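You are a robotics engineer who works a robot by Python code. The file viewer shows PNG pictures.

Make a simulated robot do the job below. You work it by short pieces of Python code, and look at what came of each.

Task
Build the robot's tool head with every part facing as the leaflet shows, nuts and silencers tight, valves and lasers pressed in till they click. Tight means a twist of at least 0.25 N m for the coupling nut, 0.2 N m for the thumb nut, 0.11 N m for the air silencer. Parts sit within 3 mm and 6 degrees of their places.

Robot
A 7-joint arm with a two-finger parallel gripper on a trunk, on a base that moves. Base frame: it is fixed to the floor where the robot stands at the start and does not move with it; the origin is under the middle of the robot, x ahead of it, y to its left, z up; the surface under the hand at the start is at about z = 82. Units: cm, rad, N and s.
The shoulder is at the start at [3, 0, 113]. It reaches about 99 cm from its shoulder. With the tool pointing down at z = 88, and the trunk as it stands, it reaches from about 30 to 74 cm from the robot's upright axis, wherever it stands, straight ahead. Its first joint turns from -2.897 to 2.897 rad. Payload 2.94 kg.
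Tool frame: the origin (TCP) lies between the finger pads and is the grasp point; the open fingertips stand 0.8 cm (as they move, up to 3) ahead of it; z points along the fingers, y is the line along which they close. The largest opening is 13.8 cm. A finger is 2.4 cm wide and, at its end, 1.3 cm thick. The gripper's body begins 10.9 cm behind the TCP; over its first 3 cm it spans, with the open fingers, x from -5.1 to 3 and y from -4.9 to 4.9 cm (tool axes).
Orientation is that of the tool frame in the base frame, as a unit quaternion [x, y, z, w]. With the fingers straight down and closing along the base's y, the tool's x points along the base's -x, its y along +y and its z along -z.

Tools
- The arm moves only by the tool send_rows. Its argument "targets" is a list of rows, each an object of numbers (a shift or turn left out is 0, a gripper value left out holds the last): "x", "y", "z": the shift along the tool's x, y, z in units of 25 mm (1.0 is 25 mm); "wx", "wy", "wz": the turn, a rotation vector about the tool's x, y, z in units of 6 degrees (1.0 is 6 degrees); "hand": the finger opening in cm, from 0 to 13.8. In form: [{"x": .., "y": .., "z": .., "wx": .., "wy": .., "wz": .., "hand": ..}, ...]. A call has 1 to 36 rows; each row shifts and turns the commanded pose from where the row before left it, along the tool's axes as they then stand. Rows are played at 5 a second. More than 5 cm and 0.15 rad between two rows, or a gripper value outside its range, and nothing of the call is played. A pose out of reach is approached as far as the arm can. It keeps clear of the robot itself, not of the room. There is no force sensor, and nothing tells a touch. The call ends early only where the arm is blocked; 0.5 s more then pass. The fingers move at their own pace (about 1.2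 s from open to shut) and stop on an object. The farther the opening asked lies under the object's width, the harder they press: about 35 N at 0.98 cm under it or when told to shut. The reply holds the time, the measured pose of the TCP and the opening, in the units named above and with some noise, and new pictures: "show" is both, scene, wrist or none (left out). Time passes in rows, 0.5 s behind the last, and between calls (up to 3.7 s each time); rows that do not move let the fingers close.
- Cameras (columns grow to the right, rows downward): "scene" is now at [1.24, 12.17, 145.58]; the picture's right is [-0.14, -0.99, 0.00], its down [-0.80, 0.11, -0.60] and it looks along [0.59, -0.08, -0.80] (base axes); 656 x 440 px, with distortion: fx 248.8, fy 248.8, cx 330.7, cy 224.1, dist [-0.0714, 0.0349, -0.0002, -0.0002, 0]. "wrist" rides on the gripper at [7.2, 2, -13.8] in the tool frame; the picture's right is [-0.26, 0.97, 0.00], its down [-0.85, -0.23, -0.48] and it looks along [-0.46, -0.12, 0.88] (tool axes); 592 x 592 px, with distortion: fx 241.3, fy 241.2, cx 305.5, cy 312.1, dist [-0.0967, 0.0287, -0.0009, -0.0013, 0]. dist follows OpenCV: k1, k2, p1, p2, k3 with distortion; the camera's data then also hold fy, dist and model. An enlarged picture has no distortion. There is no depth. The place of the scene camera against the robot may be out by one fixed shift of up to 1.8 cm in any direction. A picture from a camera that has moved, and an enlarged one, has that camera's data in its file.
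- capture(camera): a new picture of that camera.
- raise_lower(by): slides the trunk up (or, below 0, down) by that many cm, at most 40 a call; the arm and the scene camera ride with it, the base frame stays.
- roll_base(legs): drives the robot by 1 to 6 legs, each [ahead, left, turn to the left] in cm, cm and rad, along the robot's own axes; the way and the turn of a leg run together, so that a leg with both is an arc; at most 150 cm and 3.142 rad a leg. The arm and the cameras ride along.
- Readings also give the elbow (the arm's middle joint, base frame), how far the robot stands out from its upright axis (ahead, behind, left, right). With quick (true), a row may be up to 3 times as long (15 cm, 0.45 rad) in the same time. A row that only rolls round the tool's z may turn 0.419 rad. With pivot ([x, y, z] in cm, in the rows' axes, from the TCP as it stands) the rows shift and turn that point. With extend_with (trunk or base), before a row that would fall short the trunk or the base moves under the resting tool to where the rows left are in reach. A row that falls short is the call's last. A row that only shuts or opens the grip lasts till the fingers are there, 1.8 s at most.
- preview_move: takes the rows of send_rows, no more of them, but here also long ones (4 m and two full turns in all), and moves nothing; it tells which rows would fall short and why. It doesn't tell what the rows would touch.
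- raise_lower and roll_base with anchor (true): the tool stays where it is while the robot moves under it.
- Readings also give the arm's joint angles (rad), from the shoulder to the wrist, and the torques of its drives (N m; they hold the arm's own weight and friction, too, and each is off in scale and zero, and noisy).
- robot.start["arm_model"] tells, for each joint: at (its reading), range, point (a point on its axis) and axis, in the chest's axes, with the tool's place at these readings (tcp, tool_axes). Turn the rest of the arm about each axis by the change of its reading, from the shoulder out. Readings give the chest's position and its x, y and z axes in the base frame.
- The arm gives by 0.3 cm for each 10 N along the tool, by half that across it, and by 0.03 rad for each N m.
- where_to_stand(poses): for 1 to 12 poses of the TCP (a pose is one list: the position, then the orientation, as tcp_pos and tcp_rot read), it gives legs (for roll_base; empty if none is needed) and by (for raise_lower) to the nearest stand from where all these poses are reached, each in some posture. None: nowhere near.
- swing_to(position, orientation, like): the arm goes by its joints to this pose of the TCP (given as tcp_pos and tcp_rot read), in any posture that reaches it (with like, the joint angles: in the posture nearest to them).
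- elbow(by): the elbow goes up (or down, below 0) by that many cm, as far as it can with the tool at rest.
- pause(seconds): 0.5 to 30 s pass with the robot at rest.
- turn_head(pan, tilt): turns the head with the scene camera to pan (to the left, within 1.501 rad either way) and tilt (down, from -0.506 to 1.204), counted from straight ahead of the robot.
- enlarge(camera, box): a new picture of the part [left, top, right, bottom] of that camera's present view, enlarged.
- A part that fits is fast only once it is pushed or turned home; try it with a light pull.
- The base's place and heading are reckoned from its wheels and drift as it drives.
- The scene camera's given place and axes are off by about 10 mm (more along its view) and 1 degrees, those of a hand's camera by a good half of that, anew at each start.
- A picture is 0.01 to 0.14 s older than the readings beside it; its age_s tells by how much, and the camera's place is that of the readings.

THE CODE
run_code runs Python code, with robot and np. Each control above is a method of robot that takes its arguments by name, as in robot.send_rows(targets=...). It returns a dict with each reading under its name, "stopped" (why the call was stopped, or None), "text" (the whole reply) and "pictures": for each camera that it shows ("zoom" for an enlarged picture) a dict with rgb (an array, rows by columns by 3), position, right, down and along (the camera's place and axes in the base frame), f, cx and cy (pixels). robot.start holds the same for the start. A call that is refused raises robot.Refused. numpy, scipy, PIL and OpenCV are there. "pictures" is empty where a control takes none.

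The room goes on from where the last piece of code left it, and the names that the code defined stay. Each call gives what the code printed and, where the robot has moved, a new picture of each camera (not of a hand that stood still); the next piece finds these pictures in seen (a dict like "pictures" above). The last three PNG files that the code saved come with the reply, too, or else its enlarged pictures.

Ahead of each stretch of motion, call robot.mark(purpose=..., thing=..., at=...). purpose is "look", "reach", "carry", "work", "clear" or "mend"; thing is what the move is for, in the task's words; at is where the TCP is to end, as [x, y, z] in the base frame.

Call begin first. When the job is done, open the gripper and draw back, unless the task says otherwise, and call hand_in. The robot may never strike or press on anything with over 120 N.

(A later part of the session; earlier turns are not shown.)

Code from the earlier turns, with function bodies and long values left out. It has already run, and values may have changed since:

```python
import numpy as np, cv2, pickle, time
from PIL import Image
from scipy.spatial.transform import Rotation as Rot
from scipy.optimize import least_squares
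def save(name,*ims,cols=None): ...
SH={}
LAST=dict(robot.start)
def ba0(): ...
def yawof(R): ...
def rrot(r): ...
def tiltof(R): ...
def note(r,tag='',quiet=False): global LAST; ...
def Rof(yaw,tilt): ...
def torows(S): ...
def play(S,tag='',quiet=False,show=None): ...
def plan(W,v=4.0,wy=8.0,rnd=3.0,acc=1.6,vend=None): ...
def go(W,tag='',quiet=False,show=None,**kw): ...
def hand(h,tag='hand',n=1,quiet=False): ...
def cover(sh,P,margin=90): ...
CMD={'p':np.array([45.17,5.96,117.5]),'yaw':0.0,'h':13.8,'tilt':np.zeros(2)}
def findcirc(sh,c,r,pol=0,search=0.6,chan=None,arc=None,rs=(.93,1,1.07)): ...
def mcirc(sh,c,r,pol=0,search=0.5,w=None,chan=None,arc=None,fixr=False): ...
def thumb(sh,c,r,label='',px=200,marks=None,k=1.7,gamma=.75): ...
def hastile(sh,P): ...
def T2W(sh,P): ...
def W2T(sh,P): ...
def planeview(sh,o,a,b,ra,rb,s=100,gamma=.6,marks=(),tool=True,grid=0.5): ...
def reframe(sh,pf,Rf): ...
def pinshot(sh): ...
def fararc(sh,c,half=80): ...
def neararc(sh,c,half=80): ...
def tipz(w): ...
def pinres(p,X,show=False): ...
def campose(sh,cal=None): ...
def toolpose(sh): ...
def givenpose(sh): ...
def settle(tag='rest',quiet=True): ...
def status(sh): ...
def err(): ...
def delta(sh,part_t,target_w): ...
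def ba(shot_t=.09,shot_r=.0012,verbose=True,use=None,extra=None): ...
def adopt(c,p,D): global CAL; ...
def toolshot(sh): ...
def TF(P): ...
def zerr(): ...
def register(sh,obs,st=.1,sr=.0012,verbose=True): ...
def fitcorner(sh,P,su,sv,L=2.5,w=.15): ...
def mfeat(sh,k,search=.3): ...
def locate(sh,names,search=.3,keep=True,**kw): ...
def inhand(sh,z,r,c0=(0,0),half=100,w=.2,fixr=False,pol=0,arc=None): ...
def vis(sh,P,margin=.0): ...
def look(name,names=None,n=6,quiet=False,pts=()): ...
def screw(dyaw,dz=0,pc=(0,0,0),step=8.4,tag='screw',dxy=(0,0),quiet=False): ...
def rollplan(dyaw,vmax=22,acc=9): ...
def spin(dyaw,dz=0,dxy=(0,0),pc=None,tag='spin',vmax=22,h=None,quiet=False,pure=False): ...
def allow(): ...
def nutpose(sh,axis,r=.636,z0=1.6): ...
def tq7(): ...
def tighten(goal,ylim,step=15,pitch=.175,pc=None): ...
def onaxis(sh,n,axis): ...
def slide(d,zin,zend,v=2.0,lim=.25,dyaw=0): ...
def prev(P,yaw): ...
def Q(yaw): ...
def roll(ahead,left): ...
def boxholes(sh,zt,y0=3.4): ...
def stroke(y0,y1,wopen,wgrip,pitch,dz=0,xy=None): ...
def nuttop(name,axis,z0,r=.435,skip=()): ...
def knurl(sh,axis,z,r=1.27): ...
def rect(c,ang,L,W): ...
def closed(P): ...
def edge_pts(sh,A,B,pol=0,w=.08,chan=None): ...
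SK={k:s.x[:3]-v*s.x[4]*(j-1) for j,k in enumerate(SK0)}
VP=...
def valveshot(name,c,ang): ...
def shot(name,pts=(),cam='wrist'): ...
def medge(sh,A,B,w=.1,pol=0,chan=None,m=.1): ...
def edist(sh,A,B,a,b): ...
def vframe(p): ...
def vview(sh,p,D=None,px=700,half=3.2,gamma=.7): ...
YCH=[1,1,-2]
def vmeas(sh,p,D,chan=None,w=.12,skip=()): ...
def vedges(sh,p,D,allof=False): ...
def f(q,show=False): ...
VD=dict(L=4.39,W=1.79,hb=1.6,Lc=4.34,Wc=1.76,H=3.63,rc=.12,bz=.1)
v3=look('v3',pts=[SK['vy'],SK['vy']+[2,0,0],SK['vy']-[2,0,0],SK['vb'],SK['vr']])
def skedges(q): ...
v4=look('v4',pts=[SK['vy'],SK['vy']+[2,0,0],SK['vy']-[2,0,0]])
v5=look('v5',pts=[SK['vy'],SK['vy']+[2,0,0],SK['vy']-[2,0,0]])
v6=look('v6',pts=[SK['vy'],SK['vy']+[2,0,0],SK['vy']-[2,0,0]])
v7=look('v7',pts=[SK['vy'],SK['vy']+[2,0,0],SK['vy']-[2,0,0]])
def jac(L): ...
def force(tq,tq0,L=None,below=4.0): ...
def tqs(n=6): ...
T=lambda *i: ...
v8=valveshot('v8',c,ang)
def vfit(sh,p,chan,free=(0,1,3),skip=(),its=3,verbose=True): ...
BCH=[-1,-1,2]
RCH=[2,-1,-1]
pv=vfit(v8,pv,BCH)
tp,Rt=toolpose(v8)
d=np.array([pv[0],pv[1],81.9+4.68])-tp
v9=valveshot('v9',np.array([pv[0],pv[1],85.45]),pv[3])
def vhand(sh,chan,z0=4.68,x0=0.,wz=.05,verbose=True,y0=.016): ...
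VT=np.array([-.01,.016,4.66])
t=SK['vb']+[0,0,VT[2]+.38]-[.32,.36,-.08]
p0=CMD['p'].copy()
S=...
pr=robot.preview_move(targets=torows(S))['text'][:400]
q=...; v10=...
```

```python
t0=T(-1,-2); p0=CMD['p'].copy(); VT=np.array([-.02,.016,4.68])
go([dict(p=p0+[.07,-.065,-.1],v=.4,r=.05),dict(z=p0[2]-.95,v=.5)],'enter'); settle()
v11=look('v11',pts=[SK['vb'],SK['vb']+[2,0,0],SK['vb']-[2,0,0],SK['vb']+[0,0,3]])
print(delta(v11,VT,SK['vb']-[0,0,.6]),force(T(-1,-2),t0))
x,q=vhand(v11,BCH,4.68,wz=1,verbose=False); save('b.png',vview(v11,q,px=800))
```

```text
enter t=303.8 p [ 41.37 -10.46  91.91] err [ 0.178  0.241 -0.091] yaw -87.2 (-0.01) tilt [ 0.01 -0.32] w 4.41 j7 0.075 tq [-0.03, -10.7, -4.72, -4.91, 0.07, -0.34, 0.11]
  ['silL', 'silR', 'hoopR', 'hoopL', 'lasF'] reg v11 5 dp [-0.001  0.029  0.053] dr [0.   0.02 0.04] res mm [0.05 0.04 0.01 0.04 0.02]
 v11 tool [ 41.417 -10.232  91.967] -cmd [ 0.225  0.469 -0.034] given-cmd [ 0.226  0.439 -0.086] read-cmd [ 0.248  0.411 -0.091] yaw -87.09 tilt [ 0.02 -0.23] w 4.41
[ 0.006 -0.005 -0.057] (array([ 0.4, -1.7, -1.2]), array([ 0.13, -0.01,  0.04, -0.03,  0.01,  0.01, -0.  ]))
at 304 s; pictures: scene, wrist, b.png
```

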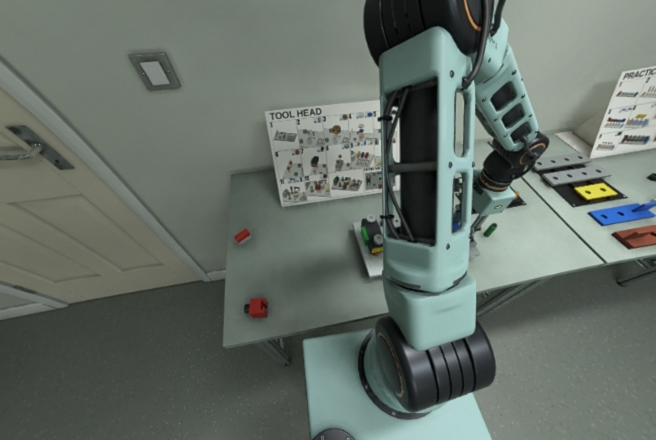

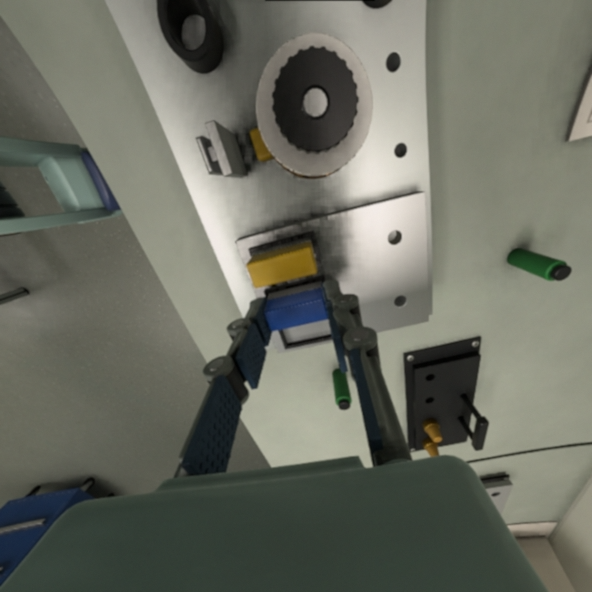

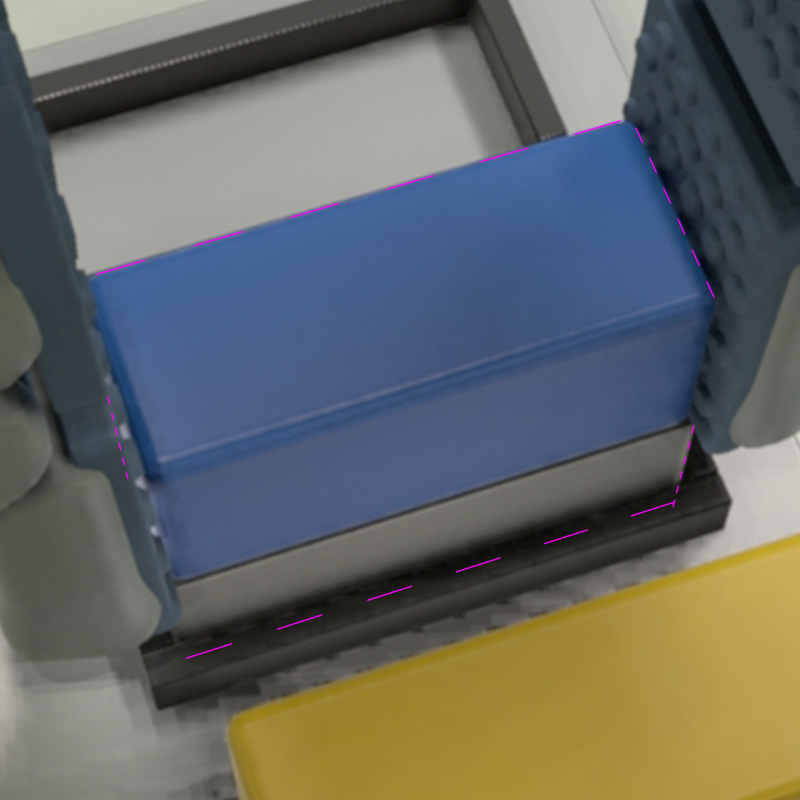

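```python
def presspull(thing,t0,dp=.85,du=.42,pts=()):
    robot.mark(purpose='work',thing=thing,at=[float(v) for v in np.round(LAST['tcp_pos'],1)])
    zc=CMD['p'][2]
    go([dict(z=zc-dp,v=.8)],'press'); a=look('press',pts=pts); print('force',force(T(-1),t0)[0])
    go([dict(z=zc+du,v=1.2)],'pull'); settle(); b=look('pull',pts=pts); print('force',force(T(-1,-2),t0)[0])
    print('moved',toolpose(b)[0]-toolpose(a)[0]); return zc,a,b
zc,a,b=presspull('blue valve',t0,pts=[SK['vb'],SK['vb']+[2,0,0],SK['vb']-[2,0,0],SK['vb']+[0,0,3]])
print(delta(b,VT,SK['vb']-[0,0,.6]))
x,q=vhand(b,BCH,4.68,wz=1); save('b.png',vview(b,q,px=800))
```

```text
press t=304.8 p [ 41.37 -10.46  91.91] err [0.178 0.241 0.759] yaw -87.2 (-0.01) tilt [ 0.01 -0.32] w 4.41 j7 0.073 tq [2.21, -4.37, -1.48, -1.03, 0.16, -1.66, 0.08]
  ['silL', 'silR', 'hoopR', 'hoopL', 'lasF'] reg press 5 dp [-0.003  0.027  0.053] dr [0.   0.02 0.04] res mm [0.05 0.04 0.01 0.04 0.02]
 press tool [ 41.414 -10.233  91.966] -cmd [0.222 0.467 0.815] given-cmd [0.225 0.441 0.762] read-cmd [0.248 0.411 0.759] yaw -87.09 tilt [ 0.06 -0.23] w 4.41
force [  0.6  -5.8 -25.5]
pull t=305.7 p [ 41.37 -10.42  92.27] err [ 0.178  0.281 -0.151] yaw -87.2 (+0.07) tilt [ 0.   -0.16] w 4.41 j7 0.08 tq [1.2, -11.28, -4.79, -5.61, 0.04, -0.67, -0.06]
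  ['silL', 'silR', 'hoopR', 'hoopL', 'lasF'] reg pull 5 dp [ 0.118 -0.044 -0.033] dr [-0.02 -0.06  0.06] res mm [0.05 0.02 0.02 0.05 0.03]
 pull tool [ 41.382 -10.317  92.371] -cmd [ 0.19   0.384 -0.05 ] given-cmd [ 0.072  0.429 -0.017] read-cmd [ 0.248  0.431 -0.151] yaw -87.17 tilt [0.09 0.15] w 4.41
force [ 0.2 -2.9 -0. ]
moved [-0.032 -0.083  0.405]
[ 0.036  0.047 -0.46 ]
[0.033 4.677 0.257] {('top', 1, -1): [0.029, 0.034], ('bot', 1, 1): [-0.045, -0.037], ('vert', -1, 1): [-0.02, -0.018]}
at 306 s; pictures: scene, wrist, b.png
```

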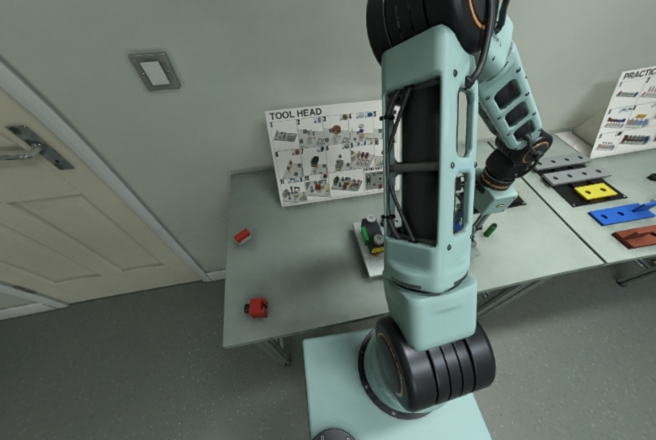

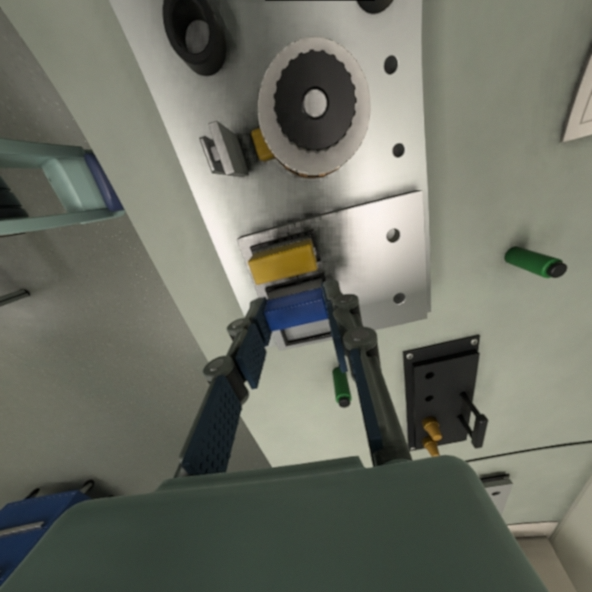

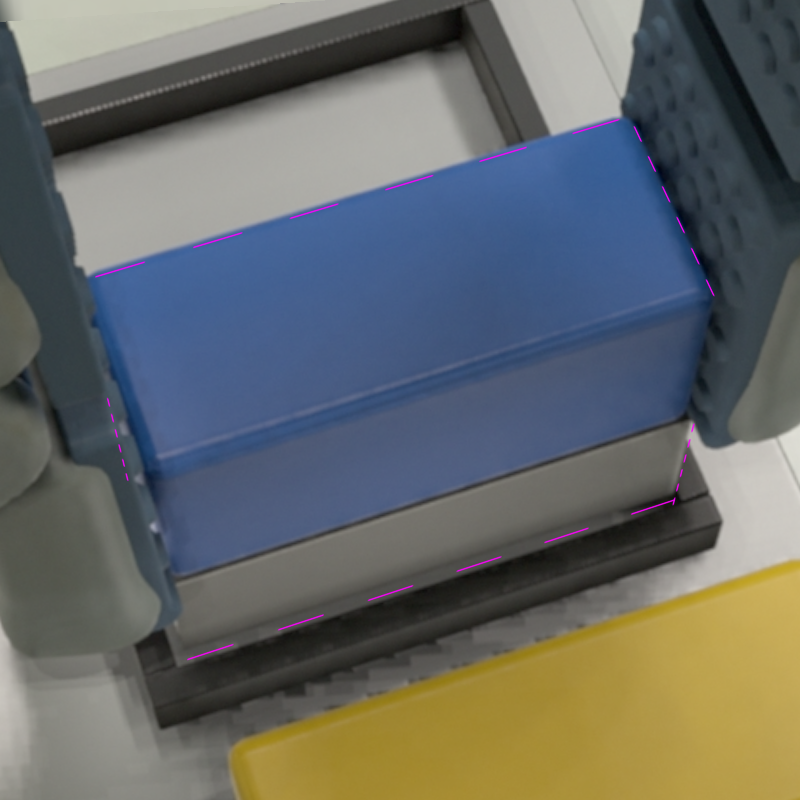

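```python
vpress,vpull=a,b
robot.mark(purpose='mend',thing='blue valve',at=[41.4,-10.25,93.2])
go([dict(p=CMD['p']+[.02,.07,.85],v=1.0)],'lift clear'); settle()
PTS=[SK['vb'],SK['vb']+[2,0,0],SK['vb']-[2,0,0],SK['vb']+[0,0,3],SK['vy']+[0,0,3],SK['vy']+[2,0,3],SK['vy']+[-2,0,3]]
v12=look('v12',pts=PTS); t0=T(-1,-2)
def vhand2(sh,chan,z0=4.68,ref=None):
    """in-hand pose with pitch about the grip line (tool z=2): returns bottom x, z, yaw, pitch"""
    tp,Rt=toolpose(sh); Rv0=Rt@np.array([[0,1,0],[1,0,0],[0,0,-1.]])
    def P(x):
        Rv=Rv0@Rot.from_euler('zx',[x[2],x[3]],degrees=True).as_matrix(); ang=np.degrees(np.arctan2(Rv[1,0],Rv[0,0]))
        e=Rot.from_matrix(Rot.from_euler('z',-ang,degrees=True).as_matrix()@Rv).as_euler('xyz',degrees=True)
        return np.array([*T2W(sh,[x[0],.016,x[1]]),ang,e[0],e[1]])
    def Ed(x):
        p=P(x); E=vedges(sh,p,VD,True); o,R=vframe(p)
        E['seam']=(o+R@[-2,VD['W']/2,1.6],o+R@[2,VD['W']/2,1.6]); return E
    x=np.array([0,z0,0,0.])
    for it in range(2):
        E=Ed(x); M={}
        for k in [('top',1,-1),('bot',1,1),('vert',-1,1),'seam']:
            a,b,res=medge(sh,*E[k],.14 if it==0 else .08,0,chan if k[0] in('top','s') else None)
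            if res<.008: M[k]=(a,b)
        def f(x):
            E=Ed(x); return np.concatenate([np.array(edist(sh,*E[k],a,b))-(ref or {}).get(k,0) for k,(a,b) in M.items()]+[[(x[1]-z0)*.3]])
        s=least_squares(f,x); x=s.x
    print(sh.get('name',''),np.round(x,3),{k:np.round(s.fun[2*i:2*i+2],3).tolist() for i,k in enumerate(M)}); return x,P(x)
for sh in (v9,v10,v11,vpress,vpull,v12): x,q=vhand2(sh,BCH,4.69)
for sh in (v3,v5,v6,v7): vhand2(sh,YCH)
print(q,SK['vb']-q[:3])
save('b.png',vview(v12,q,px=1000))
```

```text
lift clear t=306.8 p [ 41.19 -10.56  93.11] err [-0.022  0.071 -0.161] yaw -87.2 (-0.10) tilt [ 0.17 -0.16] w 4.41 j7 0.094 tq [0.29, -10.67, -4.08, -4.97, 0.03, 0.17, 0.06]
  ['silL', 'silR', 'hoopR', 'hoopL', 'lasF'] reg v12 5 dp [-0.001  0.004 -0.082] dr [ 0.   -0.04  0.07] res mm [0.06 0.02 0.02 0.06 0.03]
 v12 tool [ 41.392 -10.303  93.103] -cmd [ 0.179  0.328 -0.167] given-cmd [ 0.18   0.324 -0.085] read-cmd [ 0.048  0.271 -0.201] yaw -87.15 tilt [ 0.14 -0.09] w 4.41
v9 [-0.04   4.664  0.02  -0.528] {('top', 1, -1): [-0.017, -0.026], ('bot', 1, 1): [-0.005, -0.006], ('vert', -1, 1): [0.02, 0.014], 'seam': [0.038, 0.035]}
v10 [0.09  4.871 0.122 4.946] {('top', 1, -1): [-0.037, -0.04], ('bot', 1, 1): [-0.034, -0.03], ('vert', -1, 1): [-0.04, 0.007], 'seam': [0.057, 0.062]}
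v11 [0.132 4.81  0.047 5.361] {('top', 1, -1): [-0.041, -0.047], ('bot', 1, 1): [-0.023, -0.021], 'seam': [0.062, 0.064]}
press [0.131 4.81  0.066 5.363] {('top', 1, -1): [-0.041, -0.046], ('bot', 1, 1): [-0.023, -0.021], 'seam': [0.063, 0.064]}
pull [0.036 4.774 0.115 2.517] {('top', 1, -1): [-0.028, -0.032], ('bot', 1, 1): [-0.022, -0.023], ('vert', -1, 1): [-0.019, 0.016], 'seam': [0.048, 0.052]}
v12 [-0.045  4.678  0.047 -0.232] {('top', 1, -1): [-0.016, -0.02], ('bot', 1, 1): [-0.001, -0.007], ('vert', -1, 1): [0.021, 0.005], 'seam': [0.028, 0.03]}
v3 [-0.022  4.657 -0.07  -0.455] {('top', 1, -1): [-0.019, -0.024], ('bot', 1, 1): [0.002, -0.008], ('vert', -1, 1): [0.031, 0.003], 'seam': [0.032, 0.036]}
v5 [-0.035  4.625 -0.235 -1.096] {('top', 1, -1): [-0.011, -0.022], ('vert', -1, 1): [0.027, 0.014], 'seam': [0.031, 0.026]}
v6 [-0.035  4.626 -0.21  -1.084] {('top', 1, -1): [-0.011, -0.022], ('vert', -1, 1): [0.027, 0.014], 'seam': [0.031, 0.026]}
v7 [0.105 4.817 0.151 4.262] {('top', 1, -1): [-0.04, -0.038], ('bot', 1, 1): [-0.022, -0.034], ('vert', -1, 1): [-0.028, 0.012], 'seam': [0.054, 0.068]}
[ 41.422 -10.355  88.425   2.901  -0.334  -0.139] [ 0.021  0.079 -0.595]
at 307 s; pictures: scene, wrist, b.png
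```

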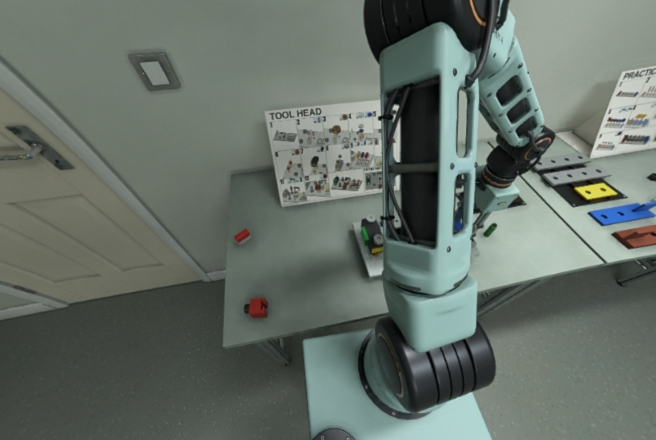

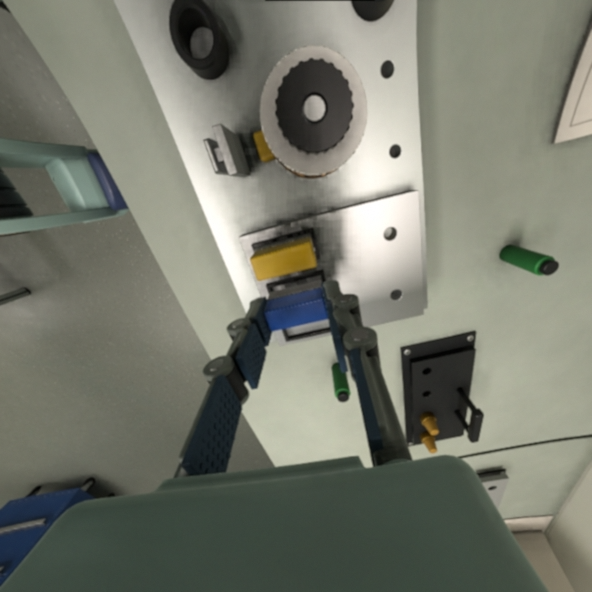

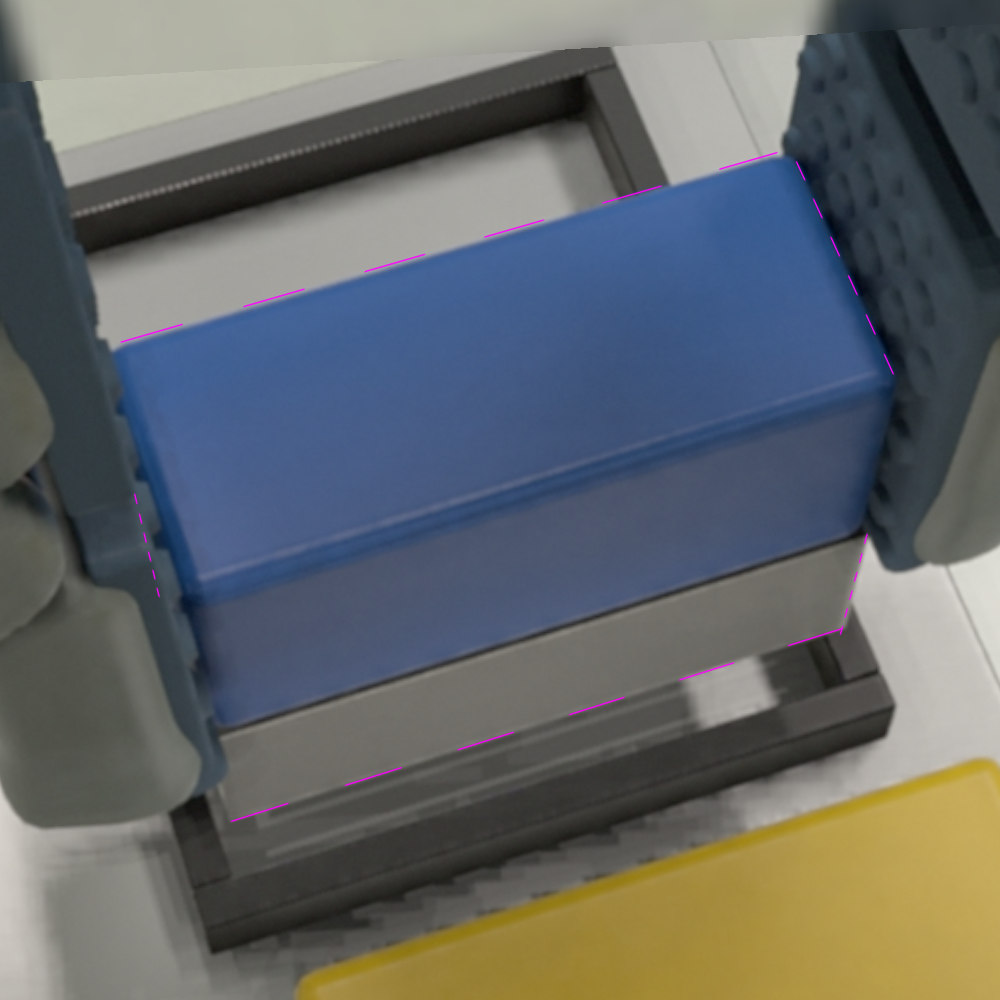

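```python
go([dict(p=CMD['p']+[0,0,-.48],v=.6)],'down'); settle()
v13=look('v13',pts=PTS[:3]); t0=T(-1,-2); d=delta(v13,VT,SK['vb']); print(d)
Image.fromarray(np.zeros((8,8,3),np.uint8)).save('a.png')
```

```text
down t=307.9 p [ 41.42 -10.5   92.7 ] err [ 0.208  0.131 -0.091] yaw -87.2 (+0.07) tilt [ 0.08 -0.08] w 4.41 j7 0.089 tq [0.26, -11.0, -4.01, -4.61, 0.17, 0.04, 0.08]
  ['silL', 'silR', 'hoopR', 'hoopL', 'lasF'] reg v13 5 dp [-0.132  0.013  0.082] dr [-0.03  0.02 -0.01] res mm [0.05 0.02 0.03 0.06 0.05]
 v13 tool [ 41.443 -10.302  92.683] -cmd [ 0.231  0.329 -0.107] given-cmd [ 0.363  0.316 -0.189] read-cmd [ 0.278  0.301 -0.081] yaw -87.12 tilt [ 0.12 -0.02] w 4.41
[-0.028  0.046 -0.173]
at 308 s; pictures: scene, wrist, a.png
```

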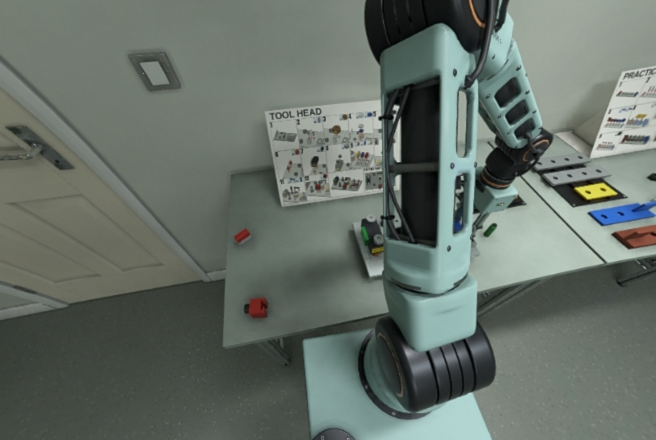

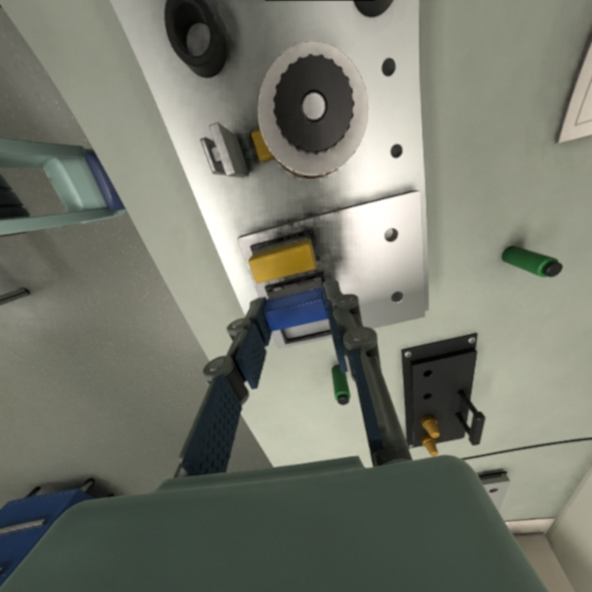

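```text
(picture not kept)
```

```python
p0=CMD['p'].copy()
go([dict(p=p0+[-.03,.06,-.04],v=.4,r=.04),dict(z=p0[2]-.76,v=.5)],'enter'); settle()
v14=look('v14',pts=PTS[:3]); print(delta(v14,VT,SK['vb']-[0,0,.6]),force(T(-1,-2),t0)[0])
dd=delta(v14,VT,SK['vb']-[0,0,.6])
if dd[2]>-.12:
    robot.mark(purpose='work',thing='blue valve',at=[41.4,-10.25,91.95])
    zc=CMD['p'][2]
    go([dict(z=zc-1.12,v=.8)],'press'); settle(); v15=look('v15',pts=PTS[:3]); print(delta(v15,VT,SK['vb']-[0,0,.6]),force(T(-1,-2),t0)[0])
    x,q=vhand(v15,BCH,4.68,wz=1); save('b.png',vview(v15,q,px=700))
```

```text
enter t=309.1 p [ 41.38 -10.39  92.06] err [0.198 0.181 0.029] yaw -87.2 (-0.10) tilt [ 0.24 -0.08] w 4.41 j7 0.08 tq [0.61, -10.7, -3.4, -3.69, 0.09, -0.01, 0.0]
  ['silL', 'silR', 'hoopR', 'hoopL', 'lasF'] reg v14 5 dp [-0.021  0.183 -0.079] dr [ 0.01 -0.02  0.07] res mm [0.05 0.03 0.02 0.05 0.02]
 v14 tool [ 41.434 -10.207  92.058] -cmd [0.252 0.364 0.028] given-cmd [0.273 0.18  0.107] read-cmd [0.268 0.341 0.019] yaw -87.21 tilt [ 0.17 -0.11] w 4.41
[-0.023 -0.04  -0.148] [-0.3 -0.1 -2.9]
at 310 s; pictures: scene, wrist, 979_zoom.png, 980_zoom.png, 981_zoom.png
```

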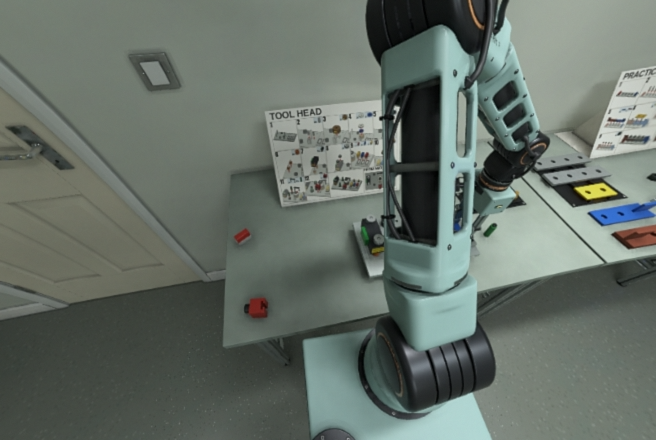

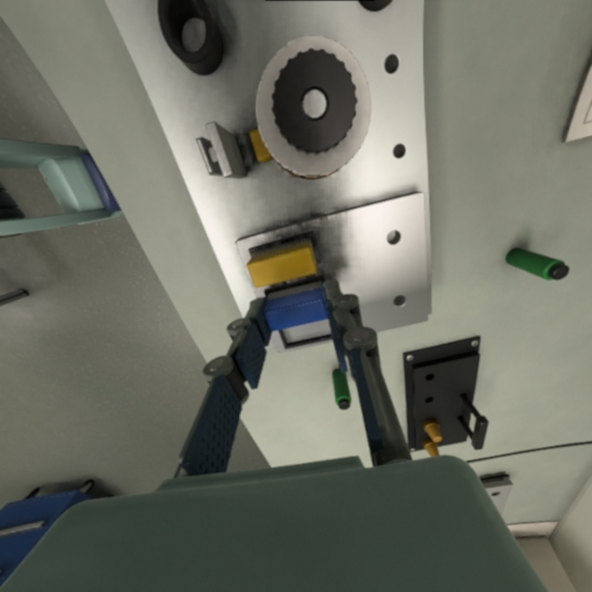

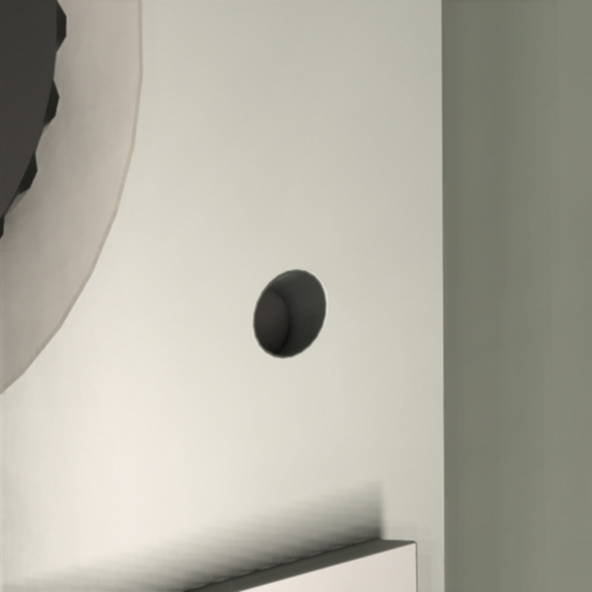

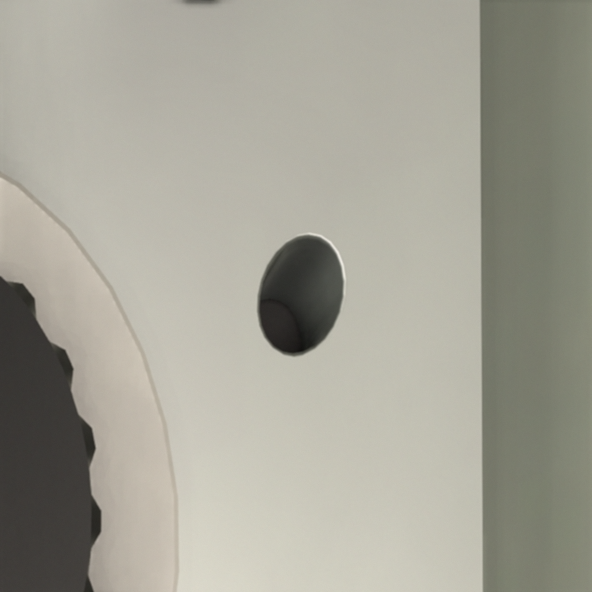

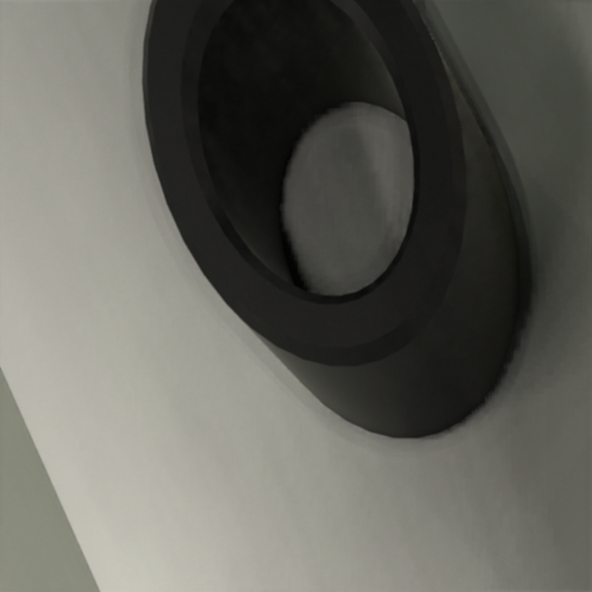

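```python
robot.mark(purpose='work',thing='blue valve',at=[41.4,-10.25,91.95])
zc=CMD['p'][2]
go([dict(z=zc-1.1,v=.8)],'press'); settle(); v15=look('v15',pts=PTS[:3]); print(delta(v15,VT,SK['vb']-[0,0,.6]),force(T(-1,-2),t0)[0])
x,q=vhand(v15,BCH,4.68,wz=1); save('b.png',vview(v15,q,px=700))
```

```text
press t=310.3 p [ 41.35 -10.51  92.02] err [0.168 0.061 1.089] yaw -87.2 (-0.10) tilt [ 0.17 -0.16] w 4.41 j7 0.08 tq [1.45, -3.49, 0.4, 0.25, 0.29, -1.0, 0.03]
  ['silL', 'silR', 'hoopR', 'hoopL', 'lasF'] reg v15 5 dp [ 0.109  0.173 -0.125] dr [-0.01 -0.03  0.04] res mm [0.05 0.02 0.02 0.06 0.04]
 v15 tool [ 41.417 -10.23   91.961] -cmd [0.234 0.341 1.03 ] given-cmd [0.126 0.168 1.155] read-cmd [0.238 0.231 1.089] yaw -87.22 tilt [ 0.09 -0.18] w 4.41
[ 0.001 -0.012 -0.051] [  0.6  -3.3 -28.5]
[0.036 4.674 0.412] {('top', 1, -1): [0.031, 0.045], ('bot', 1, 1): [-0.045, -0.046], ('vert', -1, 1): [-0.019, -0.016]}
at 311 s; pictures: scene, wrist, b.png
```

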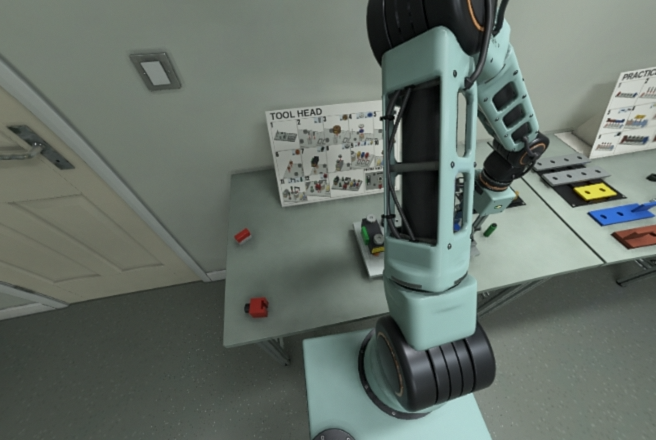

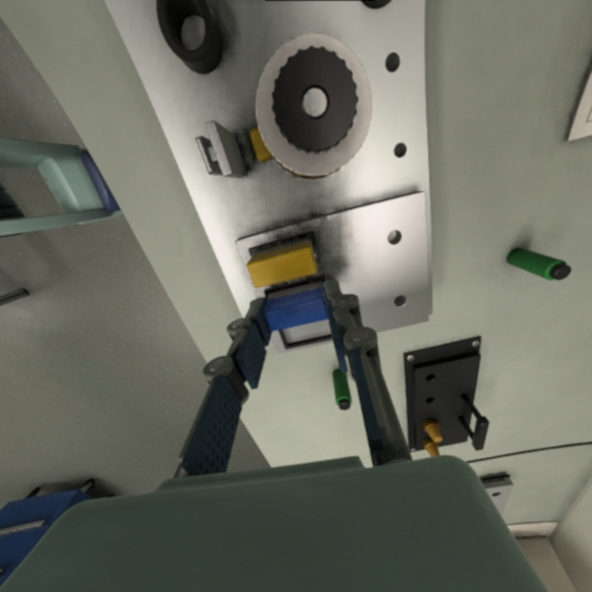

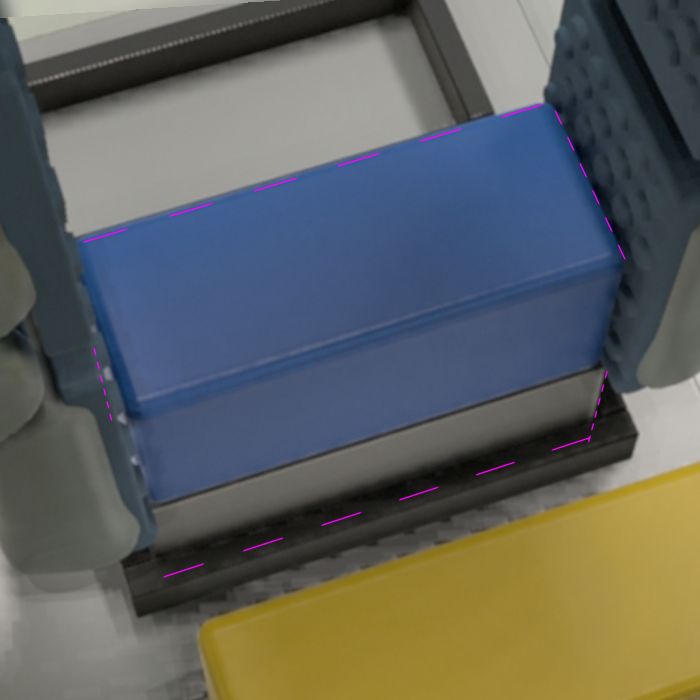

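```python
zs=toolpose(v15)[0][2]
go([dict(z=zs+.1,v=1.2),dict(z=zs+.27,v=.25)],'pull'); settle(); v16=look('v16',pts=PTS[:3]); print(delta(v16,VT,SK['vb']-[0,0,.6]),force(T(-1,-2),t0)[0])
Image.fromarray(np.zeros((8,8,3),np.uint8)).save('a.png')
```

```text
pull t=311.5 p [ 41.35 -10.51  92.02] err [ 0.168  0.061 -0.211] yaw -87.2 (-0.10) tilt [0. 0.] w 4.41 j7 0.075 tq [0.08, -13.29, -4.73, -5.41, 0.31, 0.49, -0.03]
  ['silL', 'silR', 'hoopR', 'hoopL', 'lasF'] reg v16 5 dp [ 0.107  0.177 -0.122] dr [-0.01 -0.03  0.04] res mm [0.05 0.02 0.02 0.06 0.04]
 v16 tool [ 41.421 -10.231  91.962] -cmd [ 0.239  0.34  -0.269] given-cmd [ 0.132  0.163 -0.146] read-cmd [ 0.238  0.231 -0.211] yaw -87.21 tilt [ 0.03 -0.16] w 4.41
[ 0.001 -0.013 -0.052] [0.2 1.  5.9]
at 312 s; pictures: scene, wrist, a.png
```

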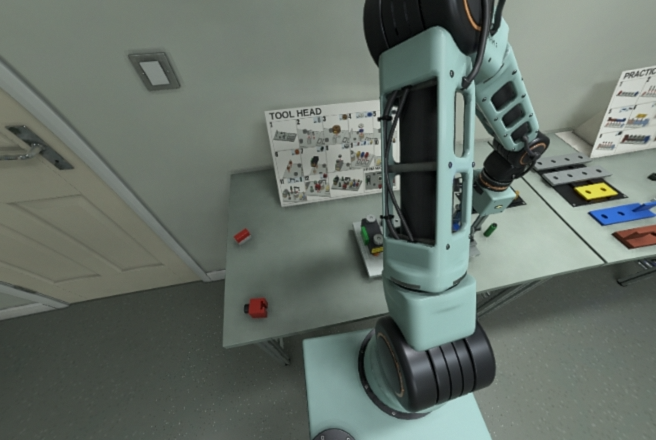

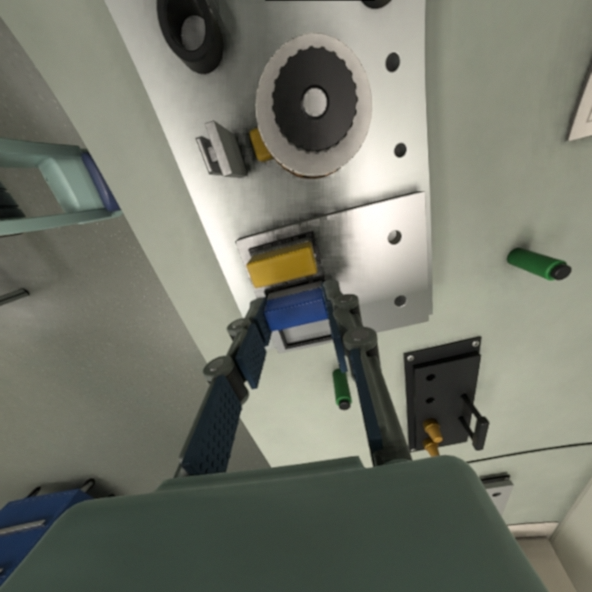

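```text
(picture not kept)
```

```python
robot.mark(purpose='clear',thing='blue valve',at=[41.4,-10.25,98])
go([dict(z=zs+.04,v=1.0)],'relax'); hand(5.8)
c,ang=VP['vr']
for yw in (ang-270,ang-90):
    S=plan([dict(z=95.2,v=2.5),dict(z=99.5),dict(p=[49,30,99.5],yaw=-87.1+(yw+87.1)*.72),dict(p=[c[0]-.2,c[1]-.3,94],yaw=yw),dict(z=89.6,v=1.6)])
    r=robot.preview_move(targets=torows(S)); print(yw,len(S),r['text'][:600])
print(allow())
```

```text
relax t=312.4 p [ 41.35 -10.51  92.02] err [0.168 0.061 0.019] yaw -87.2 (-0.10) tilt [0. 0.] w 4.41 j7 0.075 tq [0.44, -10.98, -4.06, -5.1, 0.29, -0.07, 0.0]
hand t=313.2 p [ 41.35 -10.48  91.81] err [ 0.168  0.091 -0.191] yaw -87.2 (-0.10) tilt [0. 0.] w 5.83 j7 0.073 tq [0.28, -11.09, -4.05, -4.24, 0.1, 0.09, 0.02]
-143.5 23 every row is in reach
36.5 24 every row is in reach
joints allow a turn about the tool's z of: [3.316, -4.712]
at 313 s; pictures: scene, wrist
```

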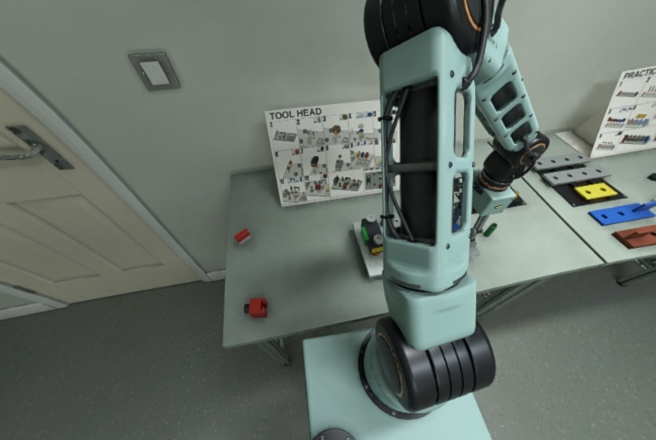

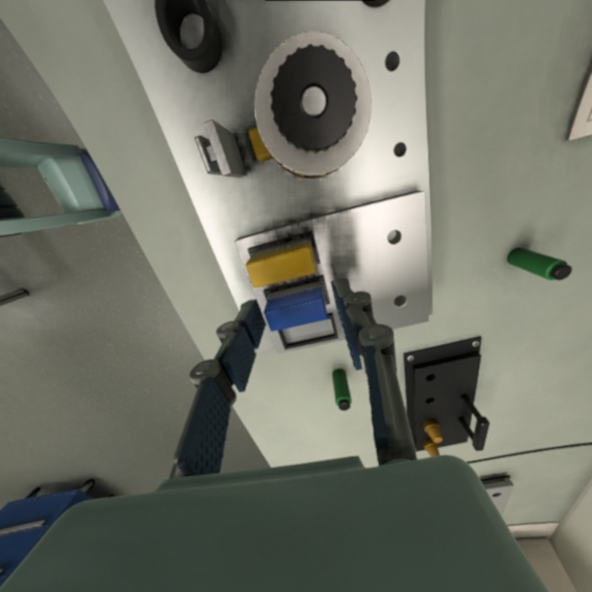

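```python
robot.mark(purpose='reach',thing='red valve',at=[53.4,51.0,86.6])
yw=ang-270
S=plan([dict(z=95.2,v=2.5),dict(z=99.5),dict(p=[49,30,99.5],yaw=-87.1+(yw+87.1)*.72),dict(p=[c[0]-.2,c[1]-.3,94],yaw=yw),dict(z=89.6,v=1.6)])
play(S,'over red'); settle()
v17=valveshot('v17',c,ang); status(v17)
pv=vfit(v17,[c[0],c[1],81.88,ang-180,0,0],RCH)
save('b.png',vview(v17,pv,px=900,half=3.6))
```

```text
over red t=318.2 p [53.49 50.87 89.43] err [ 0.29  0.17 -0.17] yaw -143.5 (-0.25) tilt [0.11 0.04] w 5.83 j7 2.409 tq [0.13, -16.46, -7.8, -2.5, 0.04, 0.05, 0.07]
 v17 tool [53.602 51.076 89.489] -cmd [ 0.402  0.376 -0.111] given-cmd [ 0.454  0.431 -0.082] read-cmd [ 0.35  0.32 -0.14] yaw -143.75 tilt [0.28 0.08] w 5.83
[ 53.467  50.936  81.88  -54.299   0.      0.   ] {('top', 0, -1): [0.025, 0.016], ('top', 1, -1): [-0.01, -0.025], ('bot', 1, 1): [0.017, 0.006], ('vert', -1, 1): [-0.008, -0.005], ('vert', 1, -1): [0.079, 0.047]}
at 319 s; pictures: scene, wrist, b.png
```

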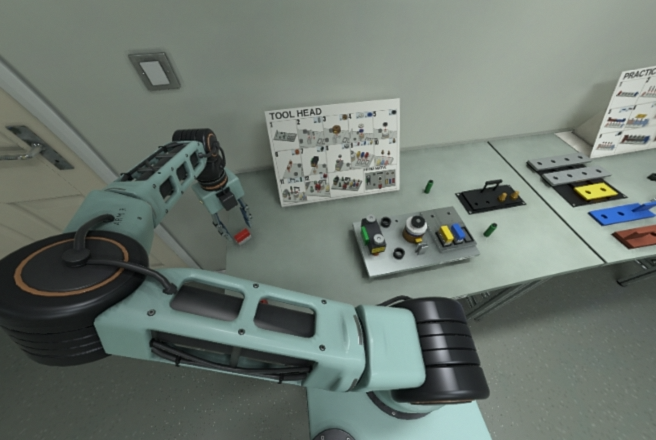

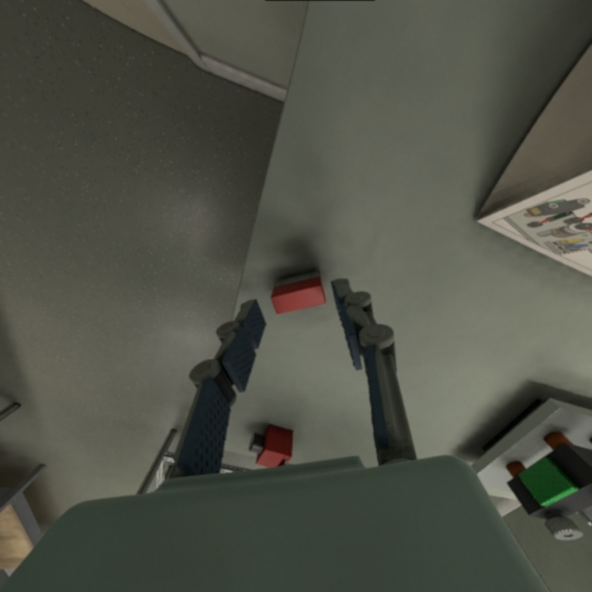

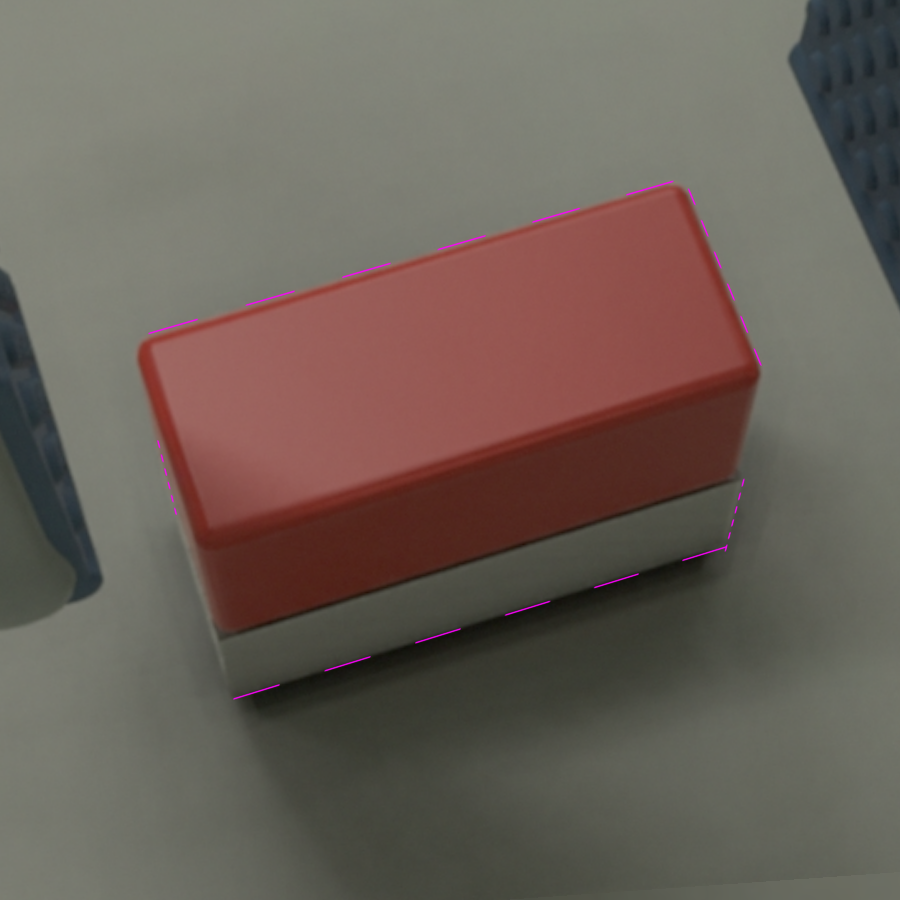

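```python
print(LAST['elbow'])
tp,Rt=toolpose(v17); d=np.array([pv[0],pv[1],81.88+4.68])-tp; print(d)
go([dict(p=CMD['p']+d*[1,1,.4],yaw=pv[3]-90+.2,v=1.6,r=.5),dict(z=CMD['p'][2]+d[2],v=1.2)],'at valve')
hand(3.35,'grip')
v18=valveshot('v18',np.array([pv[0],pv[1],85.45]),pv[3]); status(v18)
x,q=vhand(v18,RCH,toolpose(v18)[0][2]-81.88,wz=.1)
save('b.png',vview(v18,q,px=900))
```

```text
[19.19, 50.89, 124.88]
[-0.135 -0.139 -2.929]
at valve t=319.7 p [53.25 50.61 86.59] err [ 0.185  0.049 -0.081] yaw -144.1 (-0.01) tilt [ 0.25 -0.04] w 5.83 j7 2.398 tq [0.07, -16.47, -7.7, -1.94, 0.15, -0.02, -0.03]
grip t=320.5 p [53.25 50.6  86.6 ] err [ 0.185  0.039 -0.071] yaw -144.1 (-0.01) tilt [ 0.25 -0.04] w 4.4 j7 2.398 tq [0.1, -16.07, -7.6, -2.16, 0.09, 0.07, 0.04]
 v18 tool [53.396 50.753 86.572] -cmd [ 0.331  0.192 -0.099] given-cmd [ 0.407  0.175 -0.126] read-cmd [ 0.255  0.209 -0.071] yaw -144.34 tilt [0.3  0.09] w 4.4
[0.101 4.728 0.152] {('top', 1, -1): [-0.012, -0.019], ('bot', 1, 1): [0.022, 0.02], ('vert', -1, 1): [0.01, 0.013]}
at 321 s; pictures: scene, wrist, b.png
```

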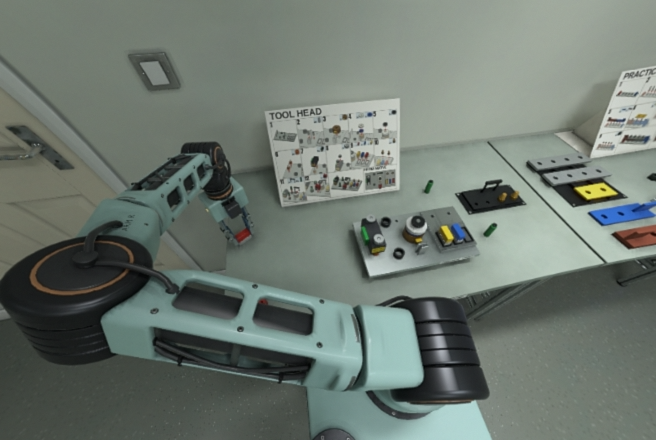

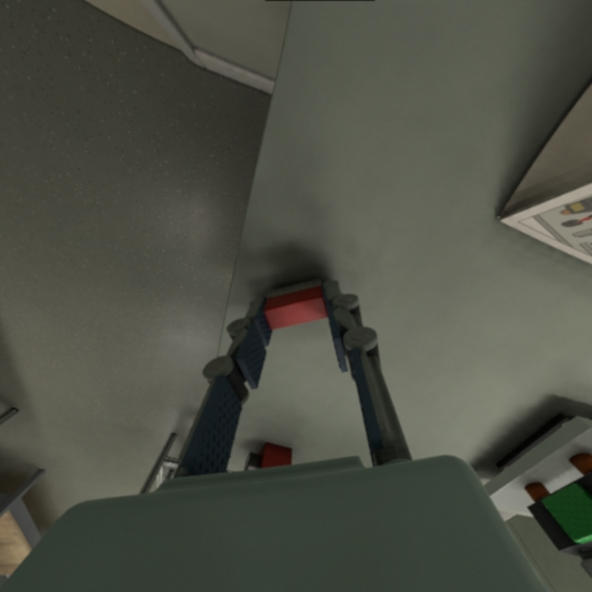

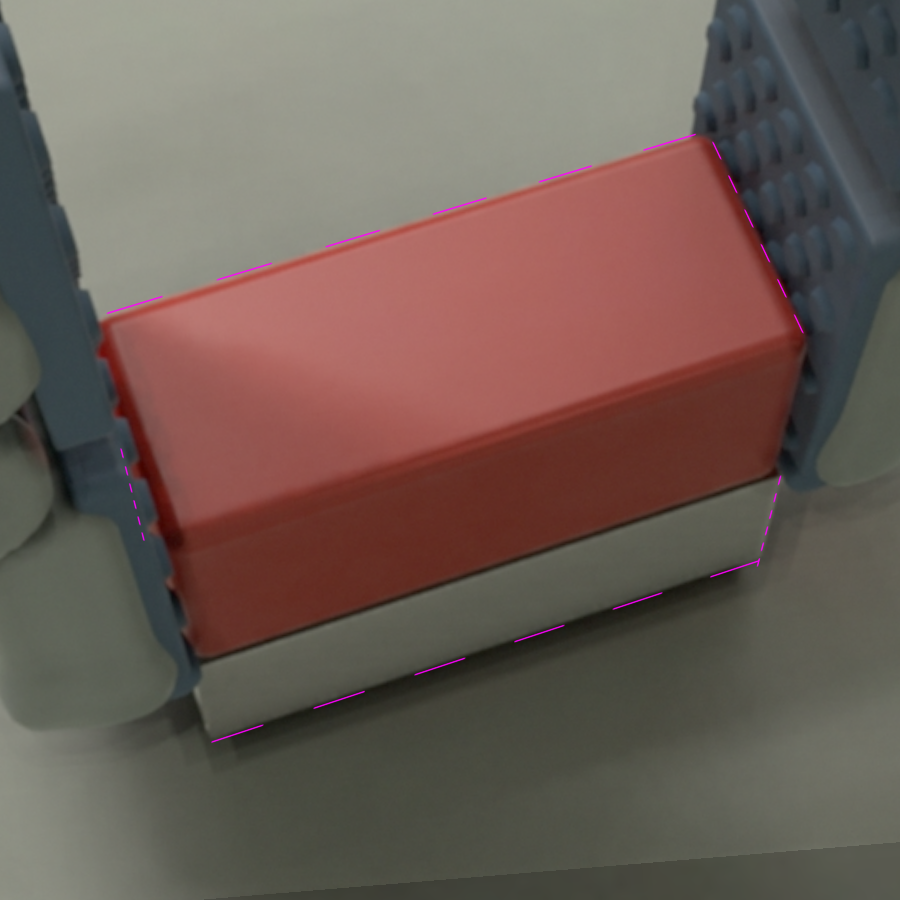

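```python
VT=np.array([.10,.016,4.72])
robot.mark(purpose='carry',thing='red valve',at=[41.6,-13.95,92.0])
t=SK['vr']+[0,-.1,VT[2]+.36]-[.26,.36,-.1]
p0=CMD['p'].copy()
S=plan([dict(z=90.0,v=2.2),dict(p=[p0[0]-.8,p0[1]-4,97],yaw=-141),dict(p=[49.5,30,100],yaw=-127),dict(p=[t[0]+.6,t[1]+3,100],yaw=-89),dict(p=[t[0],t[1],96.8],yaw=-87.15,v=2.4,r=1.5),dict(z=t[2],v=1.5)])
print(len(S),min(s_[0][2] for s_ in S if -10<s_[0][1]<22))
pr=robot.preview_move(targets=torows(S))['text'][:400]; print(pr)
if pr.startswith('every'):
    play(S,'over socket'); settle(); t0=T(-1,-2); print(LAST['elbow'])
    PTS=[SK['vr'],SK['vr']+[2,0,0],SK['vr']-[2,0,0],SK['vr']+[0,0,3]]
    v19=look('v19',pts=PTS)
    x,q=vhand(v19,RCH,4.72,.1,wz=.2); print(delta(v19,VT,SK['vr']),SK['vr']-q[:3],q[3:])
    save('a.png',*v19['ims'],cols=6); save('b.png',vview(v19,q,px=1000))
```

```text
24 100.0
every row is in reach
over socket t=325.8 p [ 41.35 -14.1   92.74] err [-0.015  0.23  -0.271] yaw -87.2 (-0.42) tilt [0.24 0.25] w 4.4 j7 0.049 tq [-0.18, -12.63, -4.68, -4.55, 0.13, 0.01, 0.03]
[35.87, 14.89, 139.39]
  ['silR', 'silL', 'hoopR'] reg v19 3 dp [-0.021 -0.021  0.003] dr [-0.01  0.    0.05] res mm [0.03 0.02 0.04]
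 v19 tool [ 41.459 -13.957  92.852] -cmd [ 0.094  0.373 -0.159] given-cmd [ 0.115  0.394 -0.162] read-cmd [ 0.045  0.4   -0.241] yaw -87.50 tilt [0.22 0.23] w 4.4
[0.092 4.758 0.24 ] {('top', 1, -1): [-0.017, -0.02], ('bot', 1, 1): [0.026, 0.021], ('vert', -1, 1): [0.015, 0.007]}
[ 0.136 -0.032 -0.302] [ 0.136 -0.024 -0.263] [ 2.743  0.222 -0.235]
at 326 s; pictures: scene, wrist, a.png, b.png
```

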